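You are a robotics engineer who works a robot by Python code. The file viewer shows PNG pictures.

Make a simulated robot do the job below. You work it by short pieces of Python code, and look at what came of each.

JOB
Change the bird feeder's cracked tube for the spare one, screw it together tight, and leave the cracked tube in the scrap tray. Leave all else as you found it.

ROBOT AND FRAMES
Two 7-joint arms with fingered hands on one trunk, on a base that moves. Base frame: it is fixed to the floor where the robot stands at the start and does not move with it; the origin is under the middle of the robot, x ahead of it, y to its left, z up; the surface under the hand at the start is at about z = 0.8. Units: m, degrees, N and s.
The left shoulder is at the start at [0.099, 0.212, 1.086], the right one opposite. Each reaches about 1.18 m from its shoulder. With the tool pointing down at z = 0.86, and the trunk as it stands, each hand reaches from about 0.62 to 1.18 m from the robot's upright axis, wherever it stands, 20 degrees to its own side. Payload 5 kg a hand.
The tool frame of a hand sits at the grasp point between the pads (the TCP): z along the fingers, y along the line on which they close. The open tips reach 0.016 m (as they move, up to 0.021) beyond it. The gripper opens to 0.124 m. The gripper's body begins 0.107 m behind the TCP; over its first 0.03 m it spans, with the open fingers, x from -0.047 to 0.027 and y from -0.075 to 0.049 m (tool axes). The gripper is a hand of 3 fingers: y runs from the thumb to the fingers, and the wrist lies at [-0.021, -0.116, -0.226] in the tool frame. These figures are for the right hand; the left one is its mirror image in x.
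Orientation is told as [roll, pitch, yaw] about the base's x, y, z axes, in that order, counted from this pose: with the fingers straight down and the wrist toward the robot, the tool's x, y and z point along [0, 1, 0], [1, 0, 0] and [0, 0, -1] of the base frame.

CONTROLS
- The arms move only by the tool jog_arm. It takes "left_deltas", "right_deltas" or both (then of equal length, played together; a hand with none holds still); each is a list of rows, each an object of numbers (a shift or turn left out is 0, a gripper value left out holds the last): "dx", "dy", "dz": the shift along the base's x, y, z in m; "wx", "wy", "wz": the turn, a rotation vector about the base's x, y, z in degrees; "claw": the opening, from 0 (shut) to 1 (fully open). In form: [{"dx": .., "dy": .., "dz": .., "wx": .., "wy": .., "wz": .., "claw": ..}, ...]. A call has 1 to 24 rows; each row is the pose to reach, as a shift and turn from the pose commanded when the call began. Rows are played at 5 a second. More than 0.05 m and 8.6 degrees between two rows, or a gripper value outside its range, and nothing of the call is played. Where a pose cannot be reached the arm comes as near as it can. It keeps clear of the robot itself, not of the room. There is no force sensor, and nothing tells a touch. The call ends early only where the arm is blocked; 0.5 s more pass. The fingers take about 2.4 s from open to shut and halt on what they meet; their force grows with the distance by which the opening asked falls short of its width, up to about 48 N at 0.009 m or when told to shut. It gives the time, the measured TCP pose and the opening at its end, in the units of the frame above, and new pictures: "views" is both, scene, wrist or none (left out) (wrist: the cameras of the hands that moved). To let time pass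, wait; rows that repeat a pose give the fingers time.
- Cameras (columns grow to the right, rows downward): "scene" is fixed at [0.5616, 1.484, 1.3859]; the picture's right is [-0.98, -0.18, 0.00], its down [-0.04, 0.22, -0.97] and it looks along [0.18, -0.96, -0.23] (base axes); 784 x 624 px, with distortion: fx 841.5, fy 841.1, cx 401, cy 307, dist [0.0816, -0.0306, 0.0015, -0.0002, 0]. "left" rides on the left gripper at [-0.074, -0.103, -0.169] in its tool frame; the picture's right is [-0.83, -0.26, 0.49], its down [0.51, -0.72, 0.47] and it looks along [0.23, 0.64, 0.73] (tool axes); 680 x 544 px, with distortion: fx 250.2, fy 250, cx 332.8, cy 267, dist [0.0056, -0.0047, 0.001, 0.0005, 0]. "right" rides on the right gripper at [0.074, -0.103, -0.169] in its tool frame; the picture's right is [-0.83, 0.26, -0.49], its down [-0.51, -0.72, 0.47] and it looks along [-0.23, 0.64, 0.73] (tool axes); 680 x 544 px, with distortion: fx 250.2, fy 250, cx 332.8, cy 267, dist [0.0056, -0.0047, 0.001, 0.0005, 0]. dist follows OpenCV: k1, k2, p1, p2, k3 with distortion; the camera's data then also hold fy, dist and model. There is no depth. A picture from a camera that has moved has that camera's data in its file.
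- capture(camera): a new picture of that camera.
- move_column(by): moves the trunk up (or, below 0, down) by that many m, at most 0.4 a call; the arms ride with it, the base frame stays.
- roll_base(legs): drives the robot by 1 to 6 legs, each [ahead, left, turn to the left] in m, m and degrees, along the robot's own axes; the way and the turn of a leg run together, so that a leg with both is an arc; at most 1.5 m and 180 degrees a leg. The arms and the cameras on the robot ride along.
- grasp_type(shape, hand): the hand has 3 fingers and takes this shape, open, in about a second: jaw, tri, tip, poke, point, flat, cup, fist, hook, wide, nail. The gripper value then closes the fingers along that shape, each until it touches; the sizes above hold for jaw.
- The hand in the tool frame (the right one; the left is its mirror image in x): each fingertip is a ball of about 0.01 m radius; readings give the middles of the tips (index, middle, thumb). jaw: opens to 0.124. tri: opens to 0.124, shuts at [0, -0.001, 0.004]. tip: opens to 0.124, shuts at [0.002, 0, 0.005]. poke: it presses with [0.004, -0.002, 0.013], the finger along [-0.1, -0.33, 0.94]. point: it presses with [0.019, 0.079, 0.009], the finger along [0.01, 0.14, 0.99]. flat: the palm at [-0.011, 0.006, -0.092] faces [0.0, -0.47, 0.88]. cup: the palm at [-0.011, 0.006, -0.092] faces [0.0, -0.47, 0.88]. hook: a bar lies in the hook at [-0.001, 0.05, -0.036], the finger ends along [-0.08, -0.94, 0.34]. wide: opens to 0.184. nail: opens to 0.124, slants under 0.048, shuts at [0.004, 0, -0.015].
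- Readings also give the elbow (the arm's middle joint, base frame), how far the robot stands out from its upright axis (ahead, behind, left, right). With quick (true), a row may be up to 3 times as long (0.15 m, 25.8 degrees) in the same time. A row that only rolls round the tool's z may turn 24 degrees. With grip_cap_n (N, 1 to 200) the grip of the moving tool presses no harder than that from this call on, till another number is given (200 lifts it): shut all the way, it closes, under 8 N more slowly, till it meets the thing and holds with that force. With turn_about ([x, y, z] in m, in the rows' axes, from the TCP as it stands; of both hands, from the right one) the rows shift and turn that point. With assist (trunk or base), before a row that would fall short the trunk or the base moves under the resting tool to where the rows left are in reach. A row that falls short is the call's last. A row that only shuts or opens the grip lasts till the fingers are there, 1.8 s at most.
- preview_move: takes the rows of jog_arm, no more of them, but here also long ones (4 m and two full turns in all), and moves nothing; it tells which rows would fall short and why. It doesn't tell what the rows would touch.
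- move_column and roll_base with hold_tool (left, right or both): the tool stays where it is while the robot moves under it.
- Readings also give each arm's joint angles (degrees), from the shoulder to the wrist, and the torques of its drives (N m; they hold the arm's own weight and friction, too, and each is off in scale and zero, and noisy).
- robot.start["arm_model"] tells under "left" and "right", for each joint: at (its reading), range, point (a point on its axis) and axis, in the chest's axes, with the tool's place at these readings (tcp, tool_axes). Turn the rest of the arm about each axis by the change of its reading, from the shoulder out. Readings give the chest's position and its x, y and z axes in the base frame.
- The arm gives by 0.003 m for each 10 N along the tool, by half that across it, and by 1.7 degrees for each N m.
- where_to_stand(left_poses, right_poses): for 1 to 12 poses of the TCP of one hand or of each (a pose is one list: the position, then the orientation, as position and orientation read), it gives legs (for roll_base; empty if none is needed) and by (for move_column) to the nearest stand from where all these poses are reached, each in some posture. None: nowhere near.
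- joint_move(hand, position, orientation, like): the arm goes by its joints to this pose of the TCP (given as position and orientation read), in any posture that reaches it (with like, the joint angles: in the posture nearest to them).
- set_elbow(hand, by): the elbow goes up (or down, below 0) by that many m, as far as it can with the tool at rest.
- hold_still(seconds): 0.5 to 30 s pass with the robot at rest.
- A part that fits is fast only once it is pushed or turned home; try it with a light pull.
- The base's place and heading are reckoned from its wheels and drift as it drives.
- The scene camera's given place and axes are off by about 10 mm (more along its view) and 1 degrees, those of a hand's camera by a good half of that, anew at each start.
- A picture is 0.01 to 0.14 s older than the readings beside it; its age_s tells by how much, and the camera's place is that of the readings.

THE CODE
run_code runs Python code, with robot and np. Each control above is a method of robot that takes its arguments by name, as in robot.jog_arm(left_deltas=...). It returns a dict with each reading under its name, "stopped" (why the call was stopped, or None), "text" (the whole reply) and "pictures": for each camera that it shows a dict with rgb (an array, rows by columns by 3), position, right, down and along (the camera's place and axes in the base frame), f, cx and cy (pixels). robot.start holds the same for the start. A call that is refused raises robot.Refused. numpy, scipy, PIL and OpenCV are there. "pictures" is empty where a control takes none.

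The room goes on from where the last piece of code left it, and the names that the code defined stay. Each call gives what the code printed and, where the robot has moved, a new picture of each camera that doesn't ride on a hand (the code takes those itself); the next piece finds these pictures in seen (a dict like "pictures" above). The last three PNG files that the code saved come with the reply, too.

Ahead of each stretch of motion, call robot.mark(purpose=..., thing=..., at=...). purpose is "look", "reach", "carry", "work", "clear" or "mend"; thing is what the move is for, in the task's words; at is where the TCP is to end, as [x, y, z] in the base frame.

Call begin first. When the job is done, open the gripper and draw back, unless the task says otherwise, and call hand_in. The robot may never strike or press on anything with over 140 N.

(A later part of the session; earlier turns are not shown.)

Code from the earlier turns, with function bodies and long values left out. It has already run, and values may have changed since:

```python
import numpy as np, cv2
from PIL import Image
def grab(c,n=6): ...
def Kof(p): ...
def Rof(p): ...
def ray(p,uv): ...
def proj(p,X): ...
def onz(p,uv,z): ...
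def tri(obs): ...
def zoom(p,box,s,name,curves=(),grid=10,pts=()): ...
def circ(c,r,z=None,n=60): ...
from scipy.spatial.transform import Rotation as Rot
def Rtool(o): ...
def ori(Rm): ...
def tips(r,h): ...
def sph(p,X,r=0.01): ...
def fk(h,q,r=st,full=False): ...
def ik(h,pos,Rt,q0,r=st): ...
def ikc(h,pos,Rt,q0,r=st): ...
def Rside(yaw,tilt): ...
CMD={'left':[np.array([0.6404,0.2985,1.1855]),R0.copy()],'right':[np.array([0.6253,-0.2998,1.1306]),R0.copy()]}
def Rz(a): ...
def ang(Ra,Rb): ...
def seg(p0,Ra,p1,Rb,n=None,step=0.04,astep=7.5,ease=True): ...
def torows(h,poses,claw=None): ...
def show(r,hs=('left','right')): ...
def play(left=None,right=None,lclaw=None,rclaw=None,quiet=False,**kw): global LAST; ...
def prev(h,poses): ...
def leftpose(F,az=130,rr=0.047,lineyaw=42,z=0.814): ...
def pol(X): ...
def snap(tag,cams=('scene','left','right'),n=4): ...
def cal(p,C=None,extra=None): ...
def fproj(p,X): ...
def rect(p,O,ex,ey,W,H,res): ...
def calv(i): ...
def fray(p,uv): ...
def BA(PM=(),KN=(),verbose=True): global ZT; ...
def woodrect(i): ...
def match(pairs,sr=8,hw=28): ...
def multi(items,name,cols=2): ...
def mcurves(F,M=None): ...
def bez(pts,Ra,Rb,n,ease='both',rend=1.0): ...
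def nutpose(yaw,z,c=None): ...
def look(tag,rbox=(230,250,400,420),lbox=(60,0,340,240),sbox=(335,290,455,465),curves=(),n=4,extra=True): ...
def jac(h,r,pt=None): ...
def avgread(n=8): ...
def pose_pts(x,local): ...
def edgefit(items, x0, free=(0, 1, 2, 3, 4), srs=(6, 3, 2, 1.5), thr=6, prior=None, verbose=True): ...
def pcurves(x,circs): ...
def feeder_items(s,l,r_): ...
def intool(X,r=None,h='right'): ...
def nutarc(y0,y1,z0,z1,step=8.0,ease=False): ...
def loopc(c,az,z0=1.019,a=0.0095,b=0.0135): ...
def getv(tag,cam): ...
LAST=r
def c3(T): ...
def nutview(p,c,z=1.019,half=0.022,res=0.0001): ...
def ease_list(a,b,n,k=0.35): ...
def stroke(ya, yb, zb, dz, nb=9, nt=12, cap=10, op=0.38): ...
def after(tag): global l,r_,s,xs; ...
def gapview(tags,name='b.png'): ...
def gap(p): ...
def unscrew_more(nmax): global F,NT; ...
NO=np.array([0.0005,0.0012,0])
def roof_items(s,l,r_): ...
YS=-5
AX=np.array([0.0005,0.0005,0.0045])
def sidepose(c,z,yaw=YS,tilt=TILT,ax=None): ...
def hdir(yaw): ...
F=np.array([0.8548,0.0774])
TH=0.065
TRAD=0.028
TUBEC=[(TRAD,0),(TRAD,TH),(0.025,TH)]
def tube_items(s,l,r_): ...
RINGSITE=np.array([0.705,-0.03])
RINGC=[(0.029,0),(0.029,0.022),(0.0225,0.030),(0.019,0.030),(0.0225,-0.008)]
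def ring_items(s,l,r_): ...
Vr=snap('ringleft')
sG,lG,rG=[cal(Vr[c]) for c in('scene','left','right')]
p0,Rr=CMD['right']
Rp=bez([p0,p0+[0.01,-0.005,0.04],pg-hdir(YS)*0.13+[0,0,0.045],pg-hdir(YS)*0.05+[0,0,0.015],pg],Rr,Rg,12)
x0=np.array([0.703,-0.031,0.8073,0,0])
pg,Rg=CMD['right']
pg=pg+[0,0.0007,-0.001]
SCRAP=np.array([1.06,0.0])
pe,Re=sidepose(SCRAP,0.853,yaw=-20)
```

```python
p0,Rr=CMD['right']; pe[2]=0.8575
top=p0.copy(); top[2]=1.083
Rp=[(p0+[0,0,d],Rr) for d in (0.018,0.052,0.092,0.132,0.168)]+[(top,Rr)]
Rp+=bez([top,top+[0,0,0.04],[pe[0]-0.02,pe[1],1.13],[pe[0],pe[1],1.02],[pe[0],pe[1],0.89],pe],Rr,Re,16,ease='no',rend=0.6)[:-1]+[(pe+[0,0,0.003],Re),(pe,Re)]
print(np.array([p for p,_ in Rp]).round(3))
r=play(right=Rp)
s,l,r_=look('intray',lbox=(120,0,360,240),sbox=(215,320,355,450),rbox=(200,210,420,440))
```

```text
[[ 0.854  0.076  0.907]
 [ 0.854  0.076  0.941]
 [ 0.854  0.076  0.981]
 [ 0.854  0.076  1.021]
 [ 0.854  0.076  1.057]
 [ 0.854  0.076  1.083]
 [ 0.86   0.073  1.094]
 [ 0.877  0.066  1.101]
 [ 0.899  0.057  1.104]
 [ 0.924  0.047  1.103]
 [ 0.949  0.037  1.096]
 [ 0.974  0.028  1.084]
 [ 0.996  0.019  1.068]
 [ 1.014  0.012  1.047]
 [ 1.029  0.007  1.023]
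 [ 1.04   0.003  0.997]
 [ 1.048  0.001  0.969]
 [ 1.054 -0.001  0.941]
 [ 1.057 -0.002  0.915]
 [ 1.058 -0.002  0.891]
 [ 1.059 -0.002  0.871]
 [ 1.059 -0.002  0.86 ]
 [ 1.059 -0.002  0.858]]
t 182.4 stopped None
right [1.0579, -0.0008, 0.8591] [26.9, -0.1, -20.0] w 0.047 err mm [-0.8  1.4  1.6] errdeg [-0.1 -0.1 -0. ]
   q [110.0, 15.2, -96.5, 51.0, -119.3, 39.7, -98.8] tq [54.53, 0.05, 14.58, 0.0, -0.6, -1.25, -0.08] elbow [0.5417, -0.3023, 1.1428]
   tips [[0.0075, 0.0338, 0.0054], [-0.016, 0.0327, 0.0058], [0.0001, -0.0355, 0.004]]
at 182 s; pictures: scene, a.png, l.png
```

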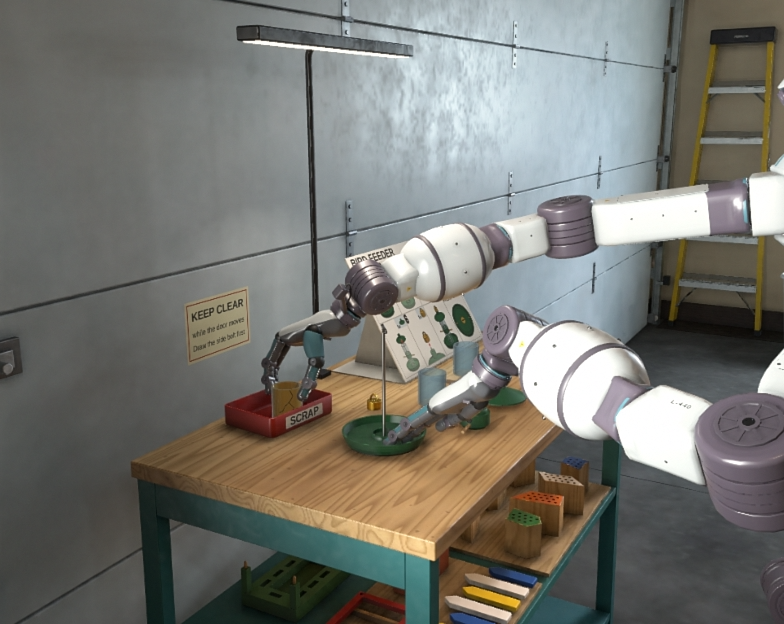

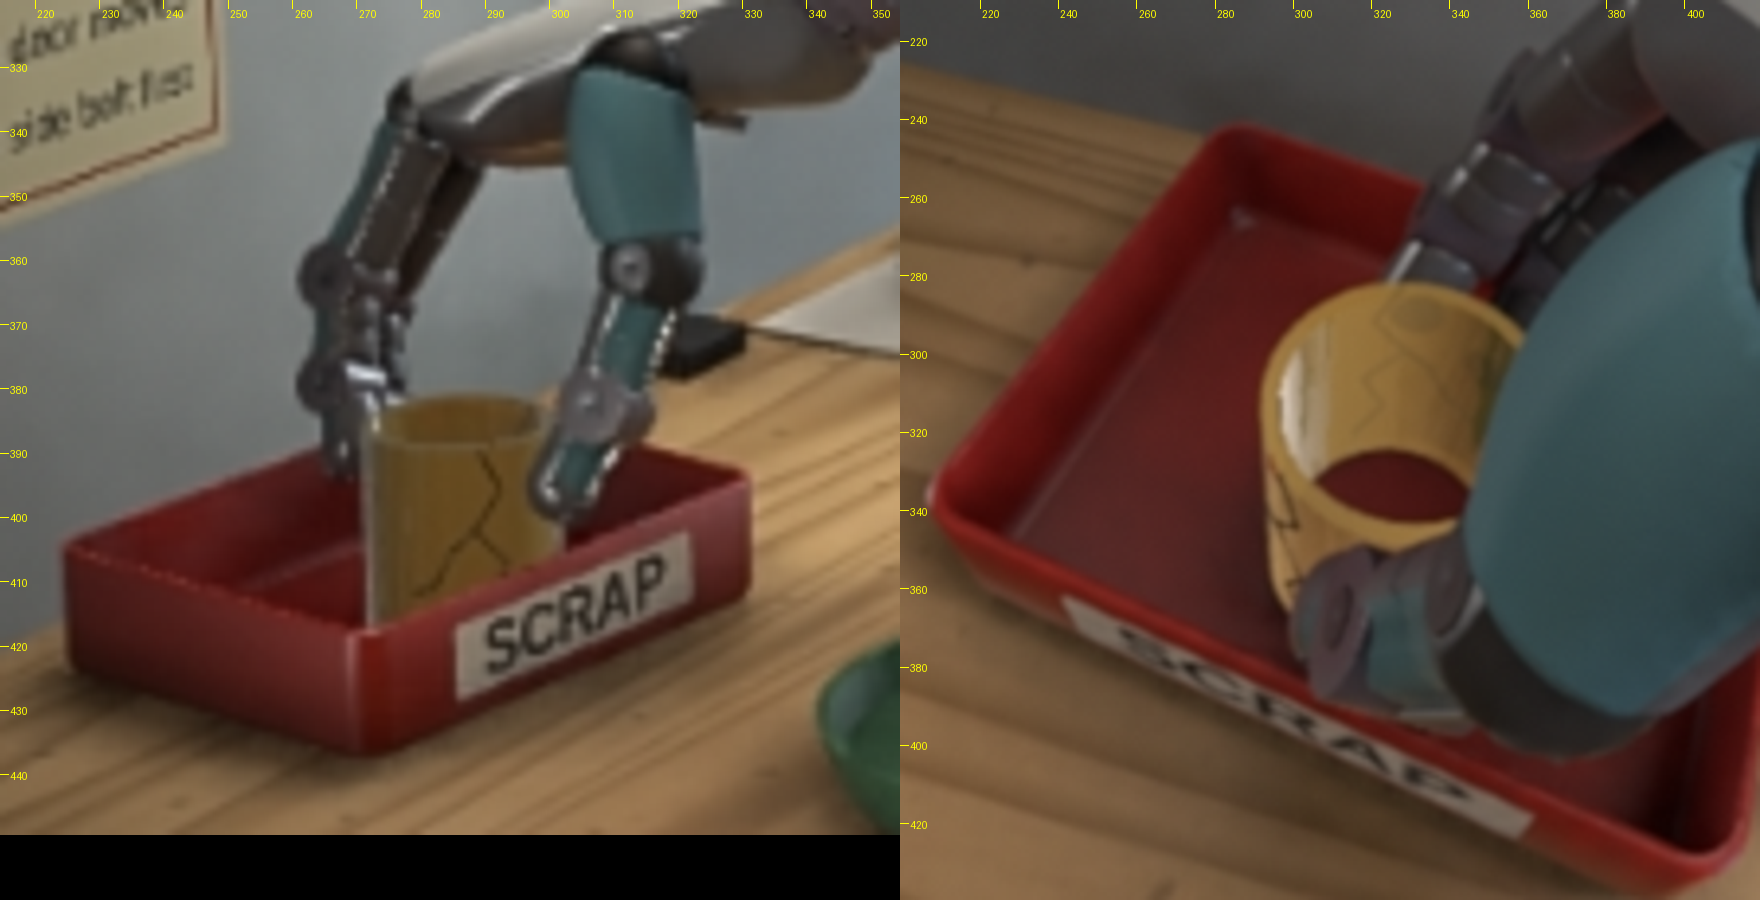

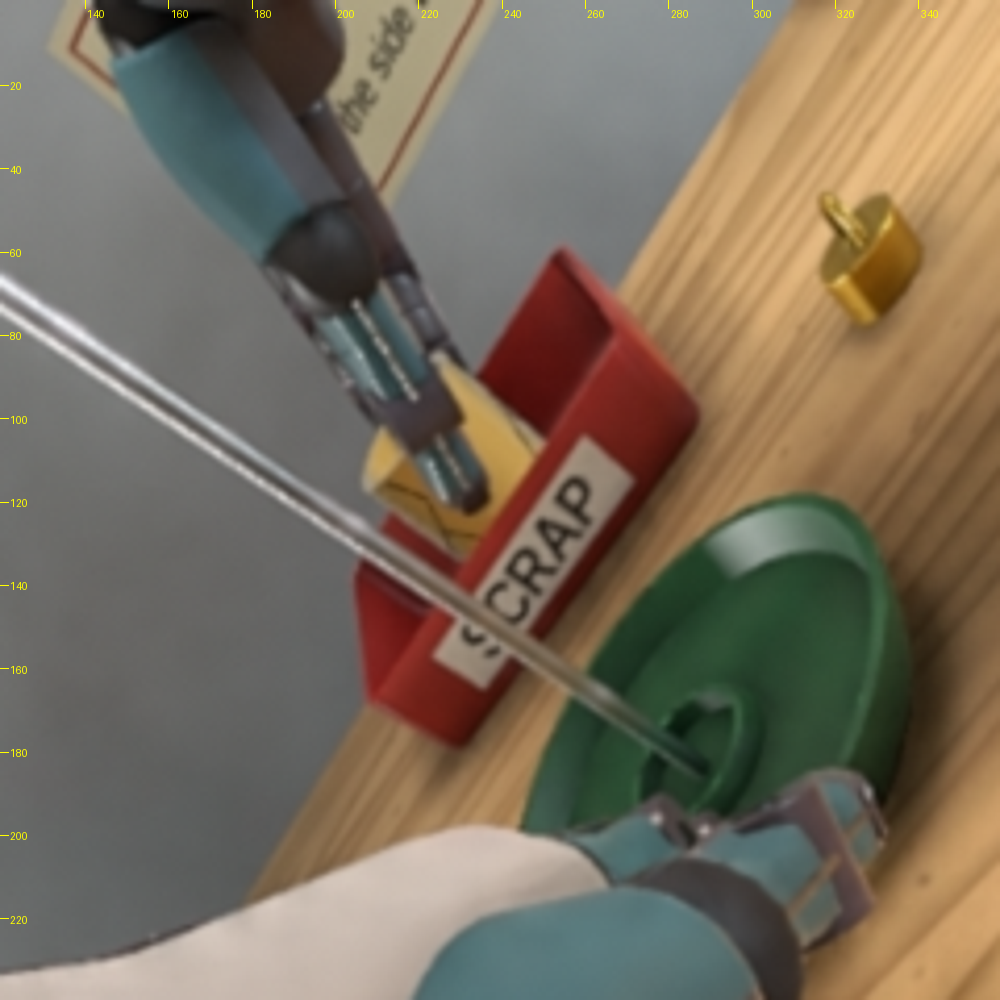

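```python
p0,Rr=CMD['right']
robot.mark(purpose='clear',thing='cracked tube',at=[1.06,0.0,0.91])
r=play(right=[(p0,Rr),(p0+[0,0,0.002],Rr),(p0+[0,0,0.018],Rr),(p0+[0,0,0.05],Rr)],rclaw=[0.5,0.58,0.6,0.62],quiet=True)
SPARE=np.array([0.7475,-0.321])
p0,Rr=CMD['right']; pg,Rg=sidepose(SPARE,0.857)
robot.mark(purpose='reach',thing='spare tube',at=[float(x) for x in pg])
Rp=bez([p0,p0+[-0.02,-0.005,0.07],[0.84,-0.08,0.98],[0.75,-0.28,1.0],pg+[0,0,0.10],pg],Rr,Rg,22,rend=0.6)
print(np.array([p for p,_ in Rp]).round(3)); prev('right',Rp)
```

```text
[[ 1.058 -0.002  0.91 ]
 [ 1.055 -0.003  0.915]
 [ 1.049 -0.005  0.924]
 [ 1.038 -0.01   0.933]
 [ 1.021 -0.018  0.944]
 [ 0.997 -0.031  0.953]
 [ 0.967 -0.05   0.962]
 [ 0.933 -0.075  0.969]
 [ 0.898 -0.105  0.974]
 [ 0.864 -0.139  0.977]
 [ 0.832 -0.174  0.977]
 [ 0.806 -0.209  0.974]
 [ 0.785 -0.241  0.968]
 [ 0.769 -0.268  0.959]
 [ 0.759 -0.289  0.947]
 [ 0.753 -0.304  0.932]
 [ 0.749 -0.314  0.916]
 [ 0.748 -0.319  0.9  ]
 [ 0.747 -0.322  0.885]
 [ 0.747 -0.323  0.872]
 [ 0.747 -0.323  0.864]
 [ 0.747 -0.323  0.861]]
every row is in reach
right fingertips at the last pose, as now bent (base frame): [[0.795, -0.317, 0.861], [0.793, -0.34, 0.85], [0.698, -0.317, 0.858]]
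at 185 s; pictures: scene
```

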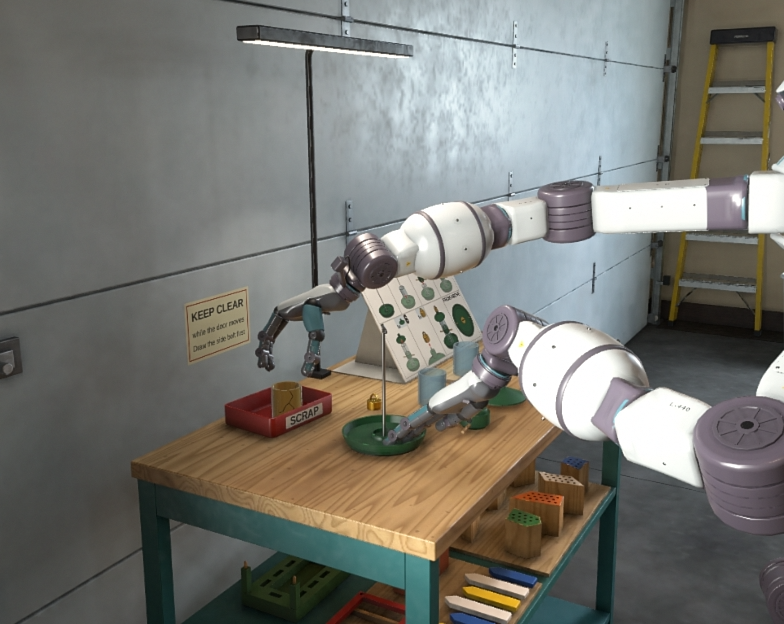

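```python
r=play(right=Rp,rclaw=0.7)
x0=np.array([*SPARE,0.8085,0,0])
s,l,r_=look('atspare',lbox=(120,0,360,240),sbox=(410,290,520,400),rbox=(240,230,420,430),curves=pcurves(x0,TUBEC))
print(tips(LAST,'right'))
```

```text
t 189.4 stopped None
right [0.7471, -0.3227, 0.861] [27.0, -0.1, -5.0] w 0.0893 err mm [0.3 0.7 0.2] errdeg [-0.  -0.1  0. ]
   q [111.6, 71.1, -101.6, 106.0, -112.3, 29.5, -119.7] tq [29.98, 4.06, 18.84, 2.08, -0.41, -1.37, -0.05] elbow [0.2612, -0.6555, 1.1845]
   tips [[0.0089, 0.0532, 0.0041], [-0.016, 0.0534, 0.0044], [-0.0005, -0.0545, 0.0037]]
[[ 0.801  -0.3176  0.8615]
 [ 0.7992 -0.3396  0.8499]
 [ 0.6929 -0.3167  0.8574]]
at 189 s; pictures: scene, a.png, l.png
```

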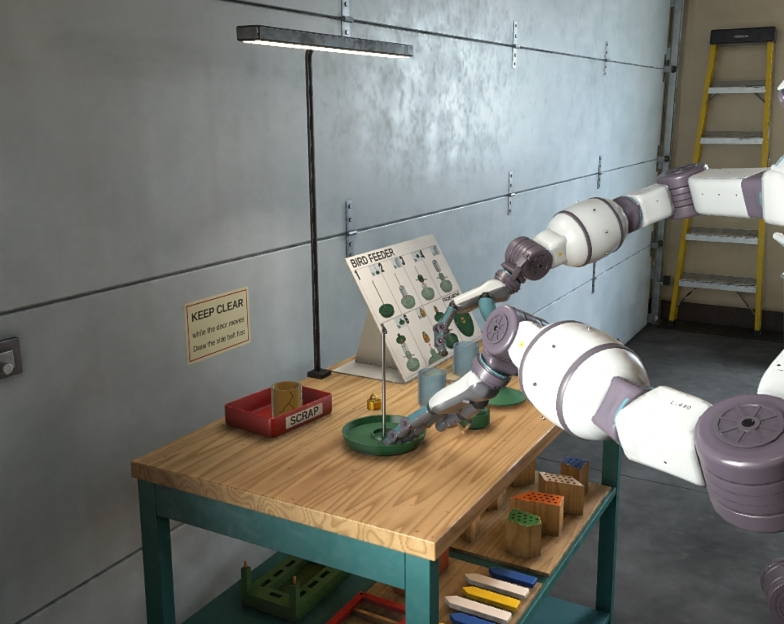

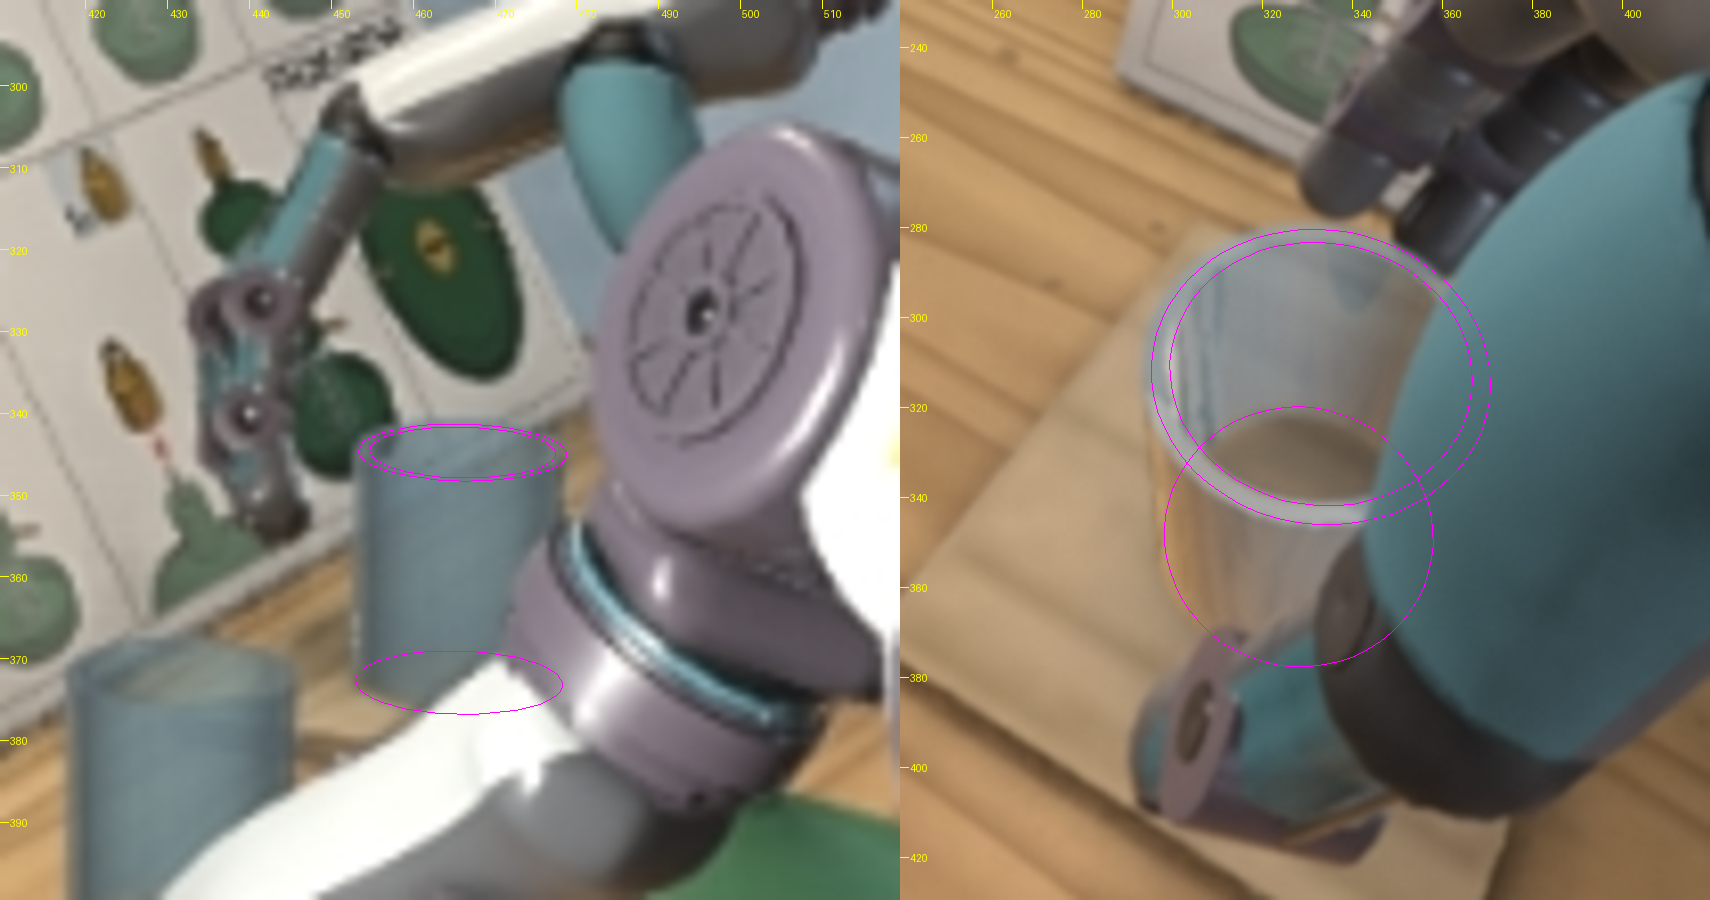

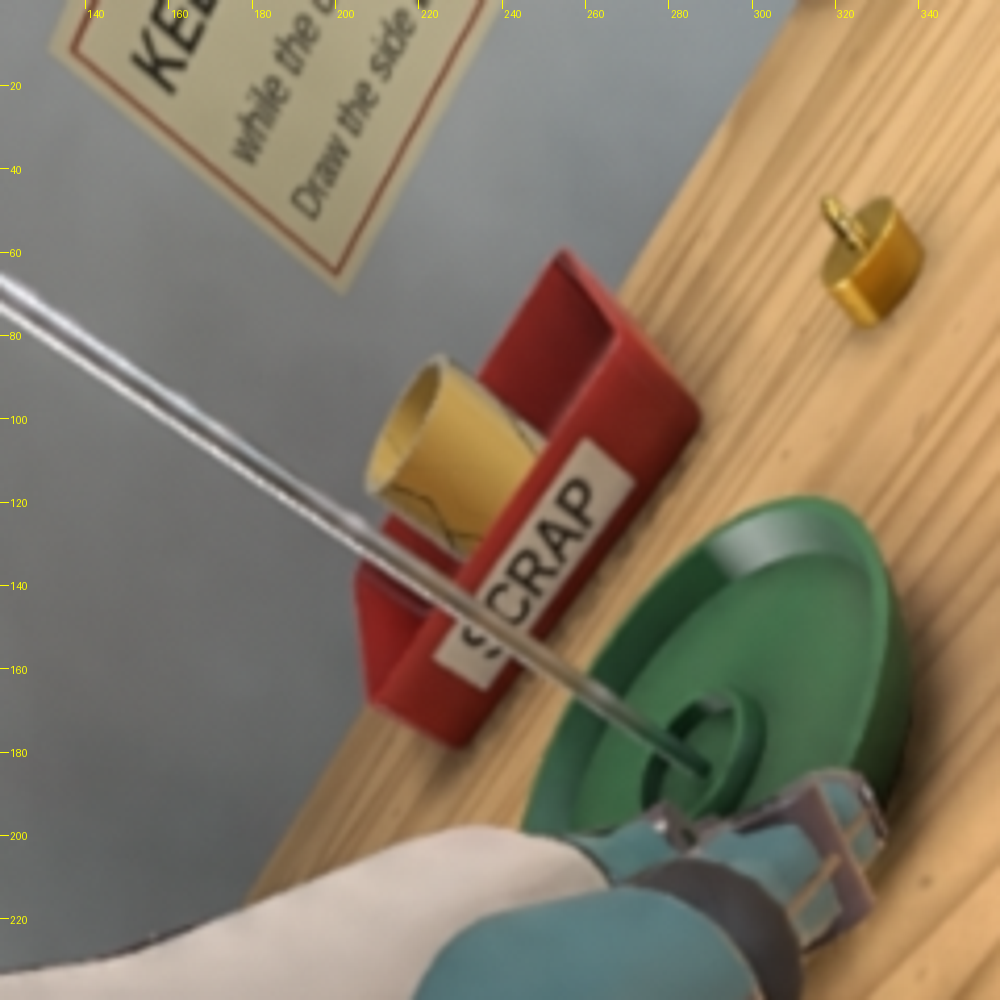

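```python
import inspect
o=snap('c1')
Image.fromarray(o['scene']['rgb']).save('s.png');Image.fromarray(o['left']['rgb']).save('l.png');Image.fromarray(o['right']['rgb']).save('r.png')
```

```text
(tag, rbox=(230, 250, 400, 420), lbox=(60, 0, 340, 240), sbox=(335, 290, 455, 465), curves=(), n=4, extra=True)
at 189 s; pictures: s.png, l.png, r.png
```

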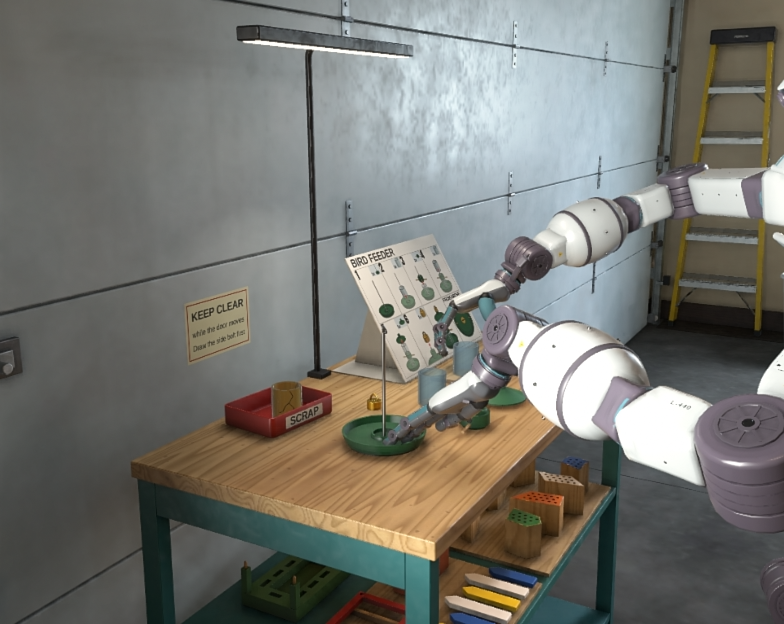

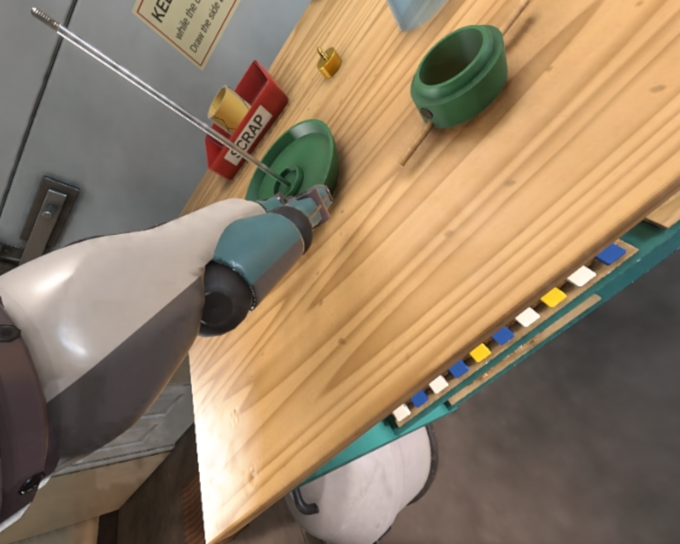

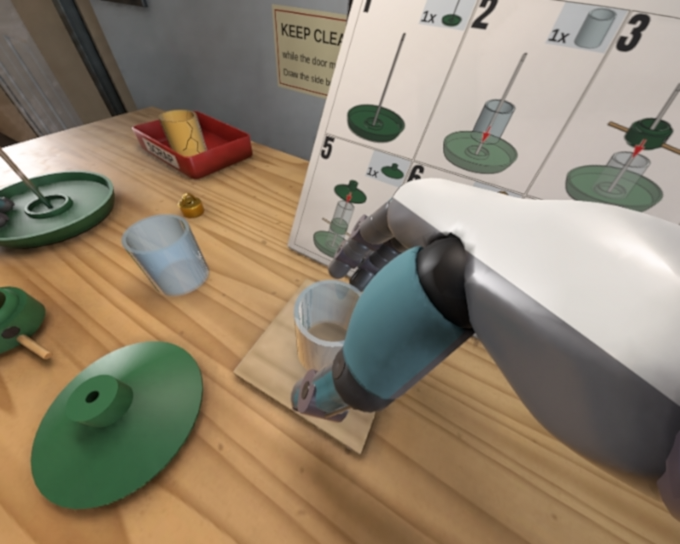

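```python
print(AX, NO, TRAD, TH)
robot.mark(purpose='reach',thing='spare tube',at=list(CMD['right'][0]))
cur=tuple(CMD['right'])
r=play(right=[cur]*3,rclaw=[0.6,0.52,0],grip_cap_n=9)
print(np.array(r['right_fingertips']), tips(r,'right'))
s,l,r_=look('c2',rbox=(260,220,440,440),sbox=(420,300,520,420),lbox=(0,0,400,240),curves=pcurves([*SPARE,0.8085,0,0],TUBEC))
```

```text
[0.0005 0.0005 0.0045] [0.0005 0.0012 0.    ] 0.028 0.065
t 192.2 stopped None
right [0.7471, -0.3229, 0.8611] [27.0, -0.2, -5.0] w 0.0499 err mm [0.3 0.5 0.3] errdeg [-0.  -0.2  0. ]
   q [111.7, 71.2, -101.6, 106.0, -112.3, 29.5, -119.6] tq [29.31, 3.6, 18.51, 1.71, -0.37, -1.47, -0.01] elbow [0.2612, -0.6555, 1.1845]
   tips [[0.0089, 0.0337, 0.0045], [-0.0156, 0.0326, 0.0038], [-0.0004, -0.0368, 0.0041]]
[[ 0.0089  0.0337  0.0045]
 [-0.0156  0.0326  0.0038]
 [-0.0004 -0.0368  0.0041]] [[ 0.7815 -0.3159  0.8612]
 [ 0.7786 -0.3379  0.8507]
 [ 0.7106 -0.3182  0.8571]]
at 192 s; pictures: scene, a.png, l.png
```

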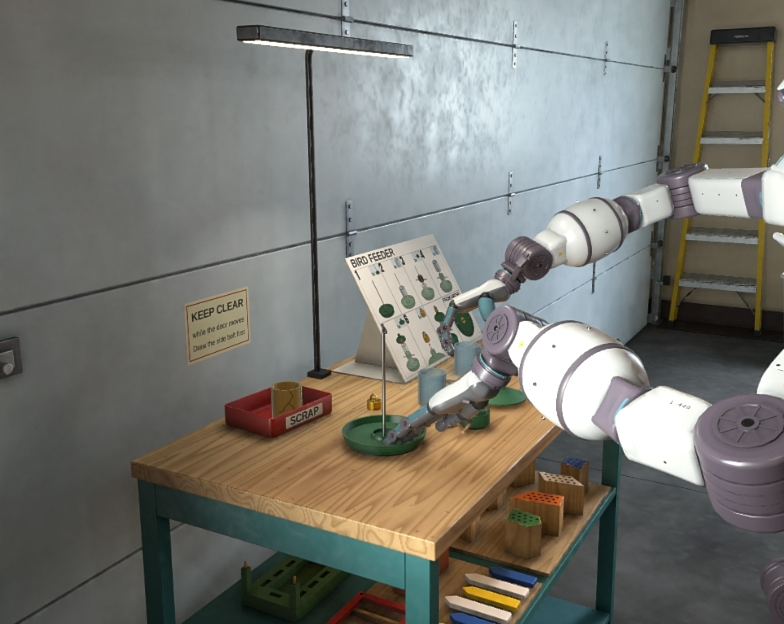

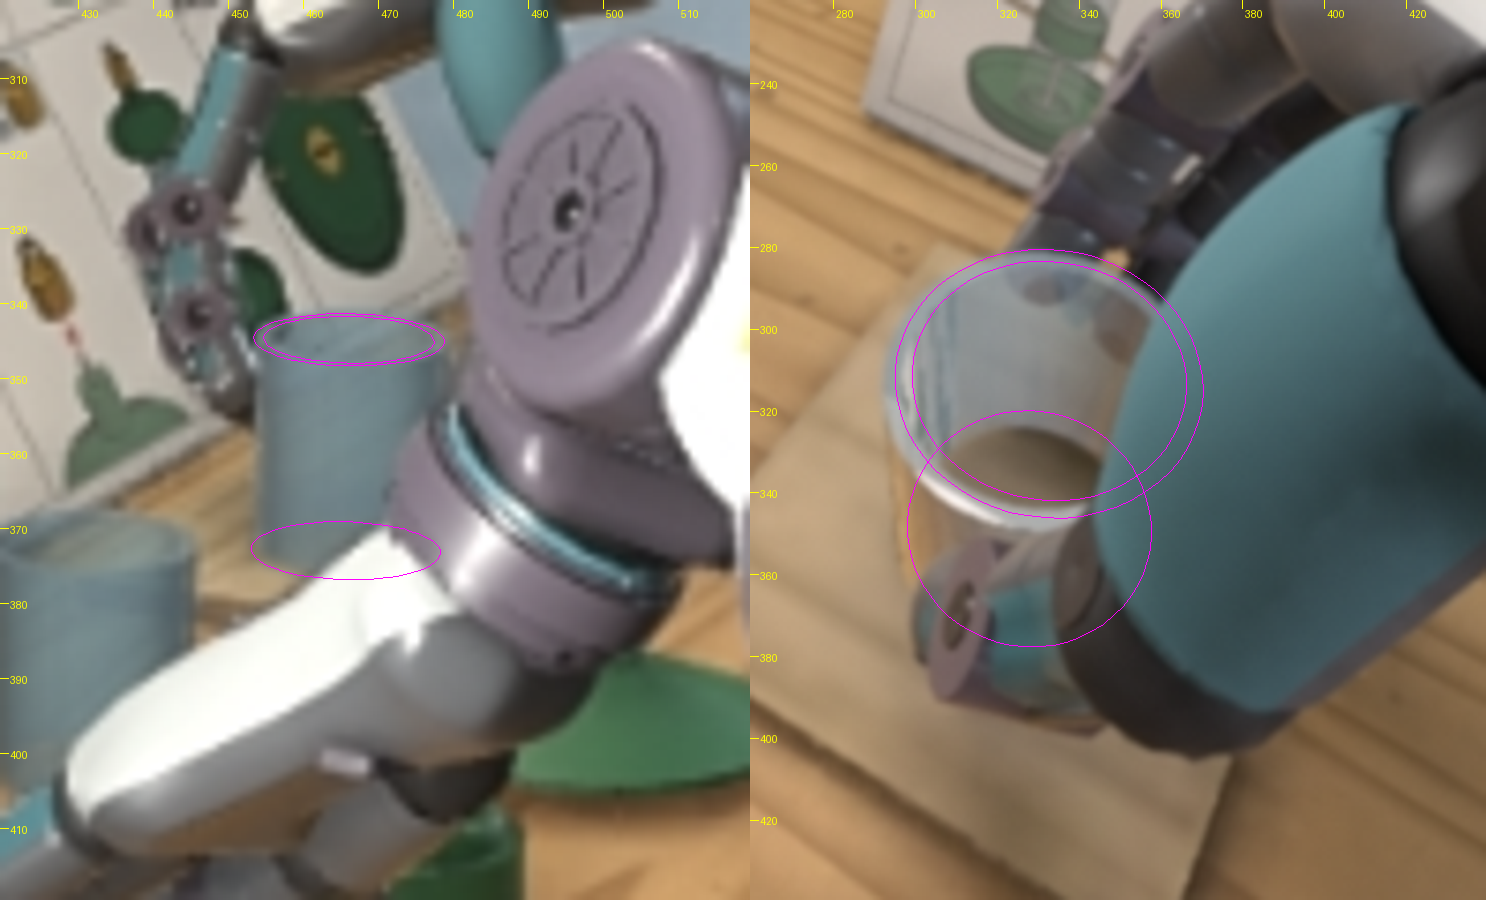

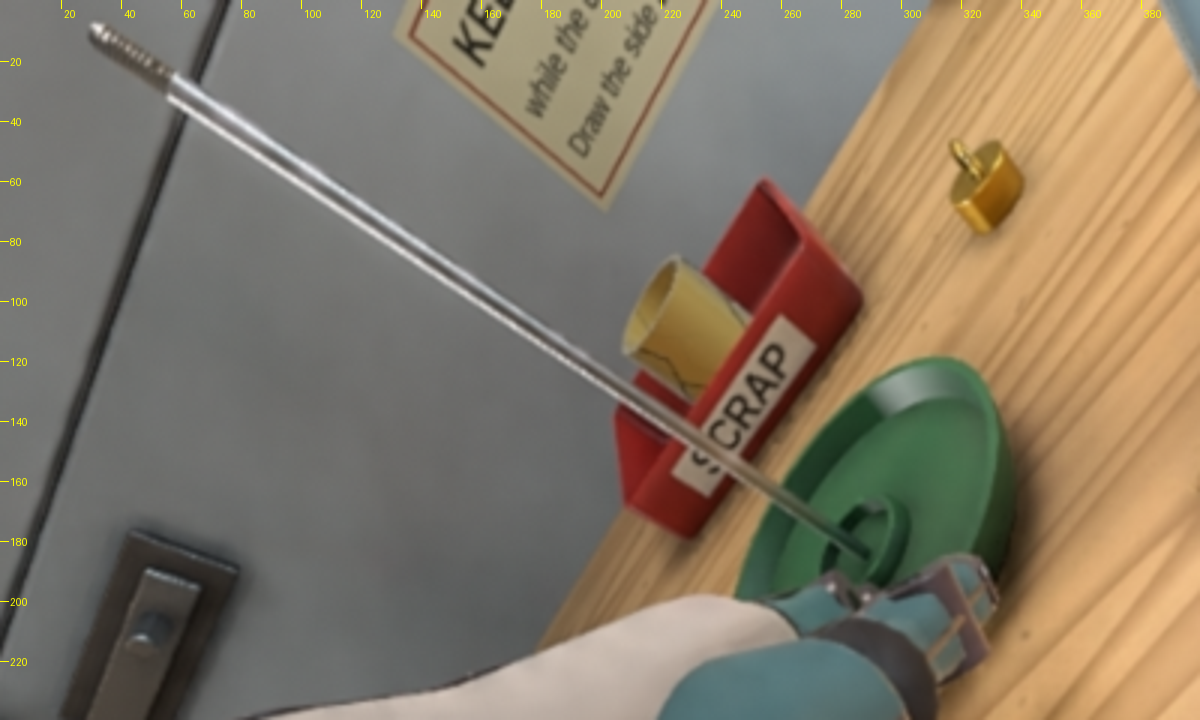

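```python
print(c3(tips(LAST,'right')))
y=-5
x=edgefit([(r_,TRAD,TH,(y+20,y+150)),(r_,TRAD,TH,(y+150,y+200)),(s,TRAD,(0.003,0.06),1),(s,TRAD,(0.003,0.06),-1),(s,TRAD,TH,(220,340))],[0.7465,-0.3185,0.8085,0,0],free=(0,1,2))
print(intool(x[:3]))
p0,R0=CMD['right']
tgt=sidepose(F,1.083)
P=bez([p0,p0+[0,0,0.13],[0.78,-0.2,1.10],[tgt[0][0]-0.01,tgt[0][1]-0.07,tgt[0][2]],tgt[0]],R0,tgt[1],20)
print(np.round([p for p,_ in P],3)); prev('right',P)
```

```text
(array([ 0.7462, -0.3223]), np.float64(0.0358812251384937))
fit [ 0.7441 -0.3197  0.8109] tilt [0. 0.] [(32, 0.19), (13, 0.31), (11, 0.57), (13, 0.84), (28, 0.39)]
[-0.0202 -0.0034  0.0461]
[[ 0.747 -0.323  0.865]
 [ 0.747 -0.323  0.875]
 [ 0.748 -0.321  0.892]
 [ 0.749 -0.316  0.913]
 [ 0.752 -0.306  0.938]
 [ 0.756 -0.291  0.964]
 [ 0.762 -0.27   0.99 ]
 [ 0.77  -0.242  1.014]
 [ 0.779 -0.208  1.036]
 [ 0.79  -0.171  1.053]
 [ 0.802 -0.13   1.067]
 [ 0.813 -0.09   1.076]
 [ 0.824 -0.051  1.081]
 [ 0.833 -0.016  1.084]
 [ 0.841  0.013  1.085]
 [ 0.846  0.037  1.086]
 [ 0.85   0.054  1.085]
 [ 0.852  0.065  1.085]
 [ 0.853  0.072  1.085]
 [ 0.854  0.074  1.085]]
every row is in reach
right fingertips at the last pose, as now bent (base frame): [[0.888, 0.077, 1.089], [0.883, 0.062, 1.069], [0.817, 0.083, 1.085]]
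at 192 s; pictures: scene
```

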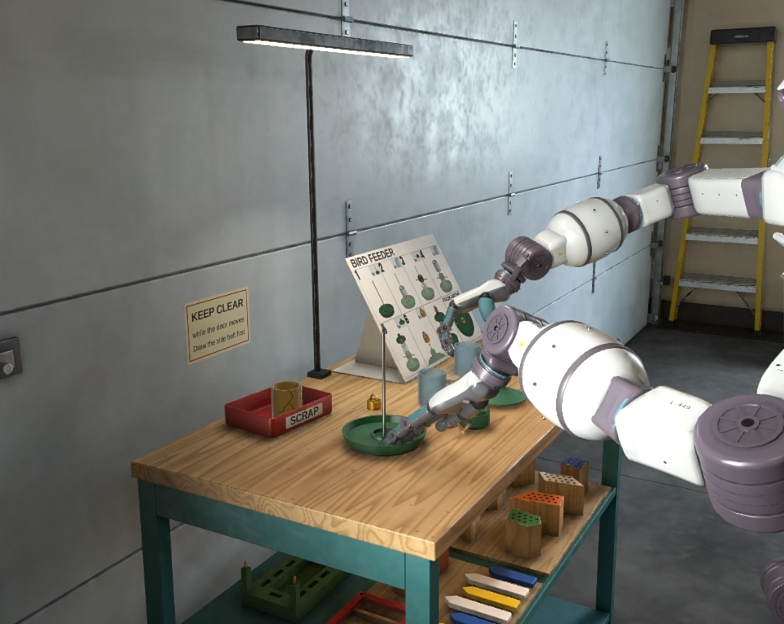

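```python
robot.mark(purpose='carry',thing='spare tube',at=[float(v) for v in sidepose(F,0.860)[0]])
r=play(right=P)
off=np.array([-0.0202,-0.0034,0.0461])+[0,0,0]
b=np.array(r['right_position'])+Rtool(r['right_orientation'])@off
print(b)
s,l,r_=look('c3',rbox=(230,220,440,440),sbox=(335,250,455,465),lbox=(0,0,400,240),curves=pcurves([*b,0,0],TUBEC)+[np.array([[*F,0.811],[*F,1.0145]]),circ(F,0.0225,0.819)])
```

```text
t 196.7 stopped None
right [0.854, 0.0732, 1.0856] [54.1, 2.2, -9.7] w 0.0471 err mm [ 0.3 -0.4  0.3] errdeg [27.2 -1.3 -5.1]
   q [116.9, 37.5, -88.7, 100.1, -127.3, 37.8, -69.6] tq [43.59, 0.73, 20.52, 0.76, -0.97, -1.43, -0.18] elbow [0.4762, -0.4738, 1.2016]
   tips [[0.008, 0.0351, 0.0055], [-0.0157, 0.0315, 0.0055], [0.0004, -0.0365, 0.0041]]
[0.8571 0.1159 1.0589]
at 197 s; pictures: scene, a.png, l.png
```

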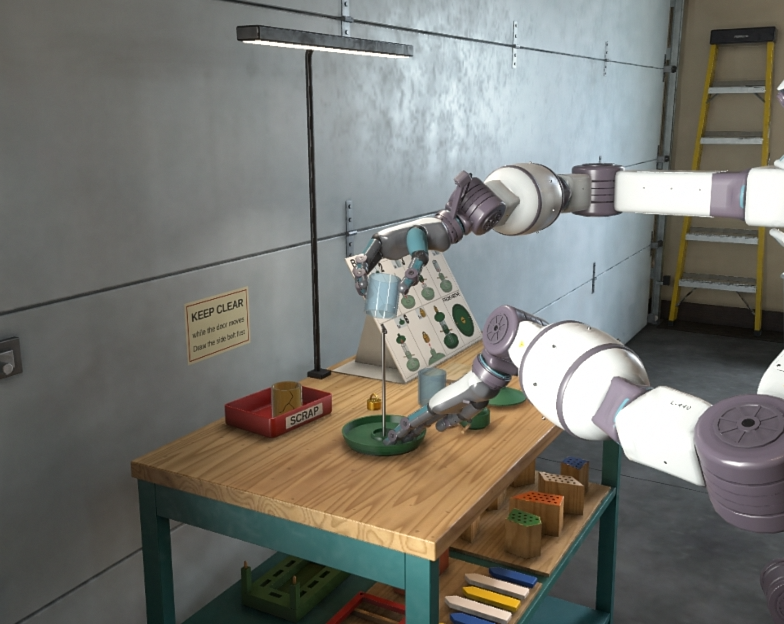

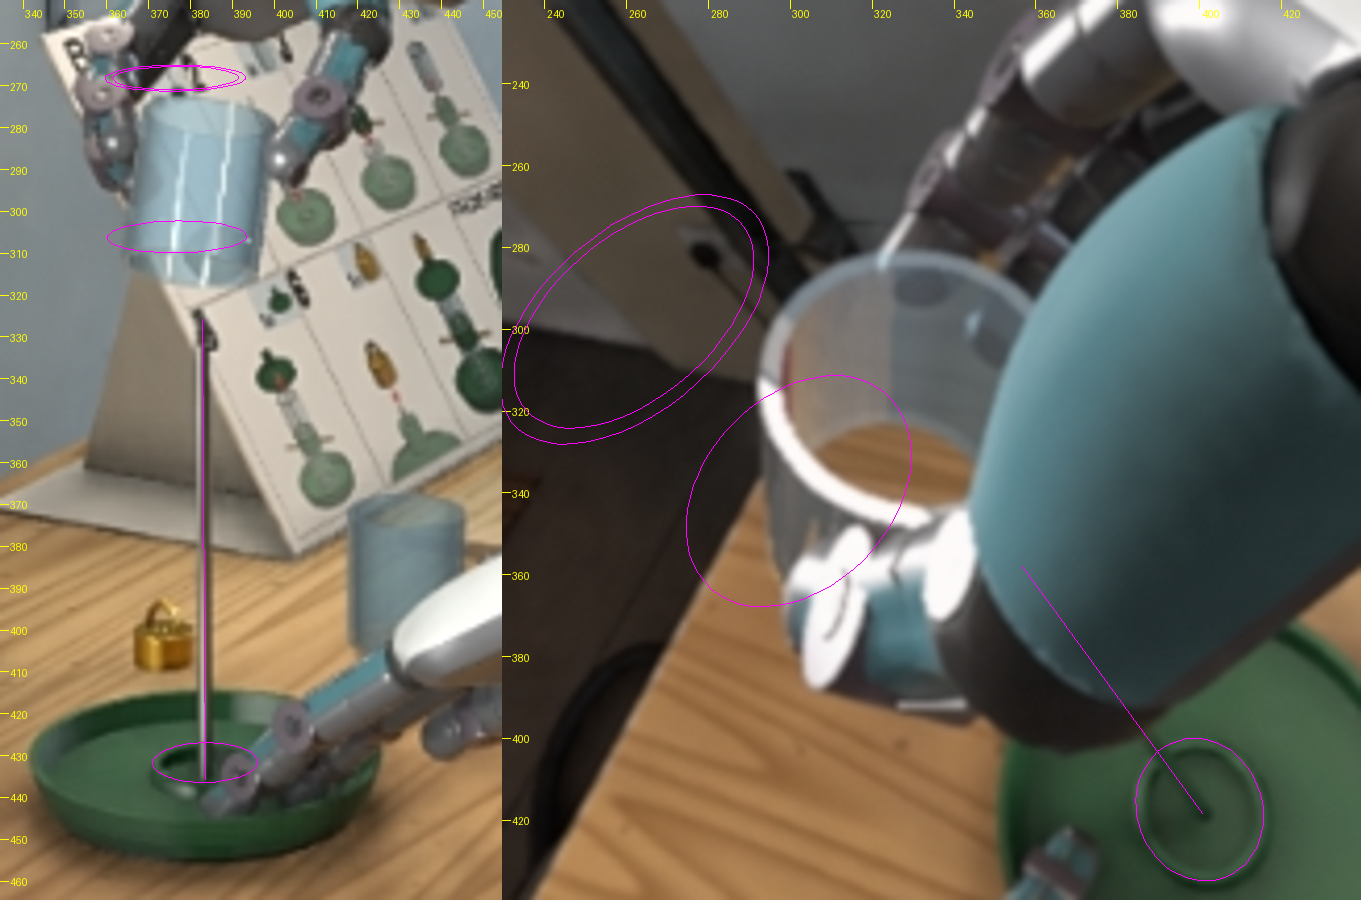

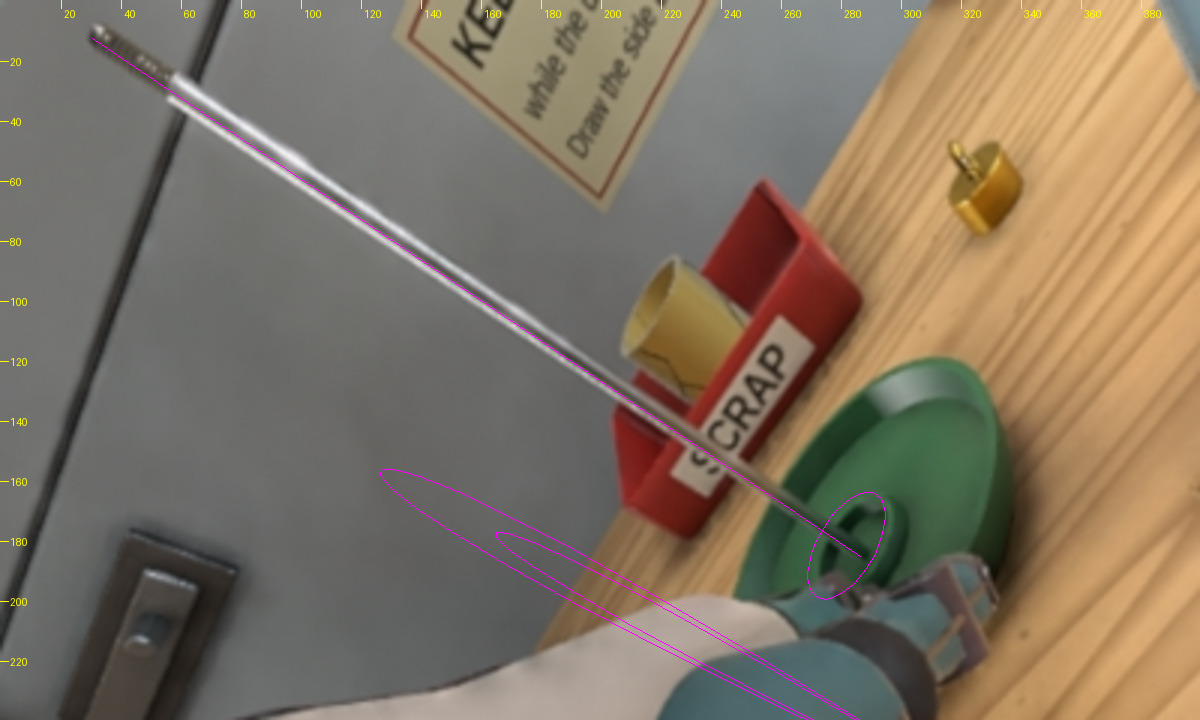

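```python
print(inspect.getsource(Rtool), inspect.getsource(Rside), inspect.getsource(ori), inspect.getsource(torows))
R0=np.array([[0,1,0],[1,0,0],[0,0,-1.]])
print(Rtool([0,0,0]), ori(CMD['right'][1]), LAST['right_orientation'])
show(LAST,['right','left'])
# other globals my last snippets may have clobbered
import re
src=''.join(inspect.getsource(f) for n,f in list(globals().items()) if inspect.isfunction(f) and f.__globals__ is globals())
names=set()
for n,f in list(globals().items()):
    if inspect.isfunction(f) and f.__globals__ is globals():
        names|={k for k in f.__code__.co_names if k in globals() and not callable(globals()[k]) and not inspect.ismodule(globals()[k])}
print(sorted(names))
```

```text
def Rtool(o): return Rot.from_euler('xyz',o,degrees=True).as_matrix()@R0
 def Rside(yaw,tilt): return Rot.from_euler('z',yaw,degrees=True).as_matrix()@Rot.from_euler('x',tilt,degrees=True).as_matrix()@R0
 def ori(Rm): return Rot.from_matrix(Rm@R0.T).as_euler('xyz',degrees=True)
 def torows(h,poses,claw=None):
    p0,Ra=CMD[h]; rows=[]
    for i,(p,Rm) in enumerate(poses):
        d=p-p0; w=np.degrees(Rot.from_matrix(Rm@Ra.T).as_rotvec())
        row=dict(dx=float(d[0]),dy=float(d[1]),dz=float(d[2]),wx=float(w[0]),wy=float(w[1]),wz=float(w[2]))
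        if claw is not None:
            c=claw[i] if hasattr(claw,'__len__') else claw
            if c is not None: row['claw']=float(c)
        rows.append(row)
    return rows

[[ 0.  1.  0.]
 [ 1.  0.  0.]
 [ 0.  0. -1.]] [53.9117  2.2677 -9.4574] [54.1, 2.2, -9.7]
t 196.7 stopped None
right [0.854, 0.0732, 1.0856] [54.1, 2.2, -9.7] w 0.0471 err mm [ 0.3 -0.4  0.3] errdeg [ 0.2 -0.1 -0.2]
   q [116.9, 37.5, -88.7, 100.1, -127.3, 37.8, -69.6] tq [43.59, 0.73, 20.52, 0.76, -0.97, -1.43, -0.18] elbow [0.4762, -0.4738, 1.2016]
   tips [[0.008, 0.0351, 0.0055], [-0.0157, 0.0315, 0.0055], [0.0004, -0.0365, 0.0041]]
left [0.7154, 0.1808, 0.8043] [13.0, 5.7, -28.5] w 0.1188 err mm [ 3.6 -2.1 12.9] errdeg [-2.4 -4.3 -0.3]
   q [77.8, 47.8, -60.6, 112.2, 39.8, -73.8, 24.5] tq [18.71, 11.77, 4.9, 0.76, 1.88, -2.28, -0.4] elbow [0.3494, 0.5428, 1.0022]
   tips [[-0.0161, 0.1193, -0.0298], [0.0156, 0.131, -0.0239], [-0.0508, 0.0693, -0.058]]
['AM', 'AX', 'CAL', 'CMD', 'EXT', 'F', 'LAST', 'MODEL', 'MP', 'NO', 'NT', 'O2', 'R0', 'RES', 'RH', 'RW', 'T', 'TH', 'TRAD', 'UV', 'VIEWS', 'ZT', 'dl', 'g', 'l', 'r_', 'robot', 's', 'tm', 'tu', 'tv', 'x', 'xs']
at 197 s; pictures: none, as the robot has not moved
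```

```python
Rh=Rtool(LAST['right_orientation']); ph=np.array(LAST['right_position'])
b=ph+Rh@np.array([-0.0202,-0.0034,0.0461]); axis=Rh@Rside(-5,27).T@[0,0,1.]
rv=np.cross([0,0,1],axis); rv=rv/np.linalg.norm(rv)*np.arccos(axis[2])
x=edgefit([(r_,TRAD,TH,(15,145)),(r_,TRAD,TH,(145,195)),(r_,0.025,TH,(15,195)),(r_,0.025,0,(-20,40)),(s,TRAD,(0.003,0.06),1),(s,TRAD,(0.003,0.06),-1),(s,TRAD,TH,(220,340)),(s,TRAD,0,(40,160))],[*b,rv[0],rv[1]],srs=(3,2,1.5))
print(intool(x[:3]))
ax_t=Rh.T@Rot.from_rotvec([x[3],x[4],0]).as_matrix()@[0,0,1]; print(ax_t, Rside(-5,27)@ax_t, Rside(-5,27)@intool(x[:3]))
multi([(s,(345,255,425,335),10,dict(curves=pcurves(x,TUBEC))),(r_,(270,260,390,380),7,dict(curves=pcurves(x,TUBEC+[(0.025,0)])))],'a.png')
```

```text
fit [0.8542 0.0993 1.0417] tilt [28.21 -2.32] [(32, 0.25), (12, 0.98), (41, 0.52), (15, 0.18), (13, 0.58), (7, 0.92), (27, 0.25), (29, 0.47)]
[-0.0206 -0.0025  0.0466]
[ 0.4369  0.0075 -0.8995] [ 0.0058 -0.0196  0.9998] [-0.0023  0.0031 -0.0509]
at 197 s; pictures: a.png
```

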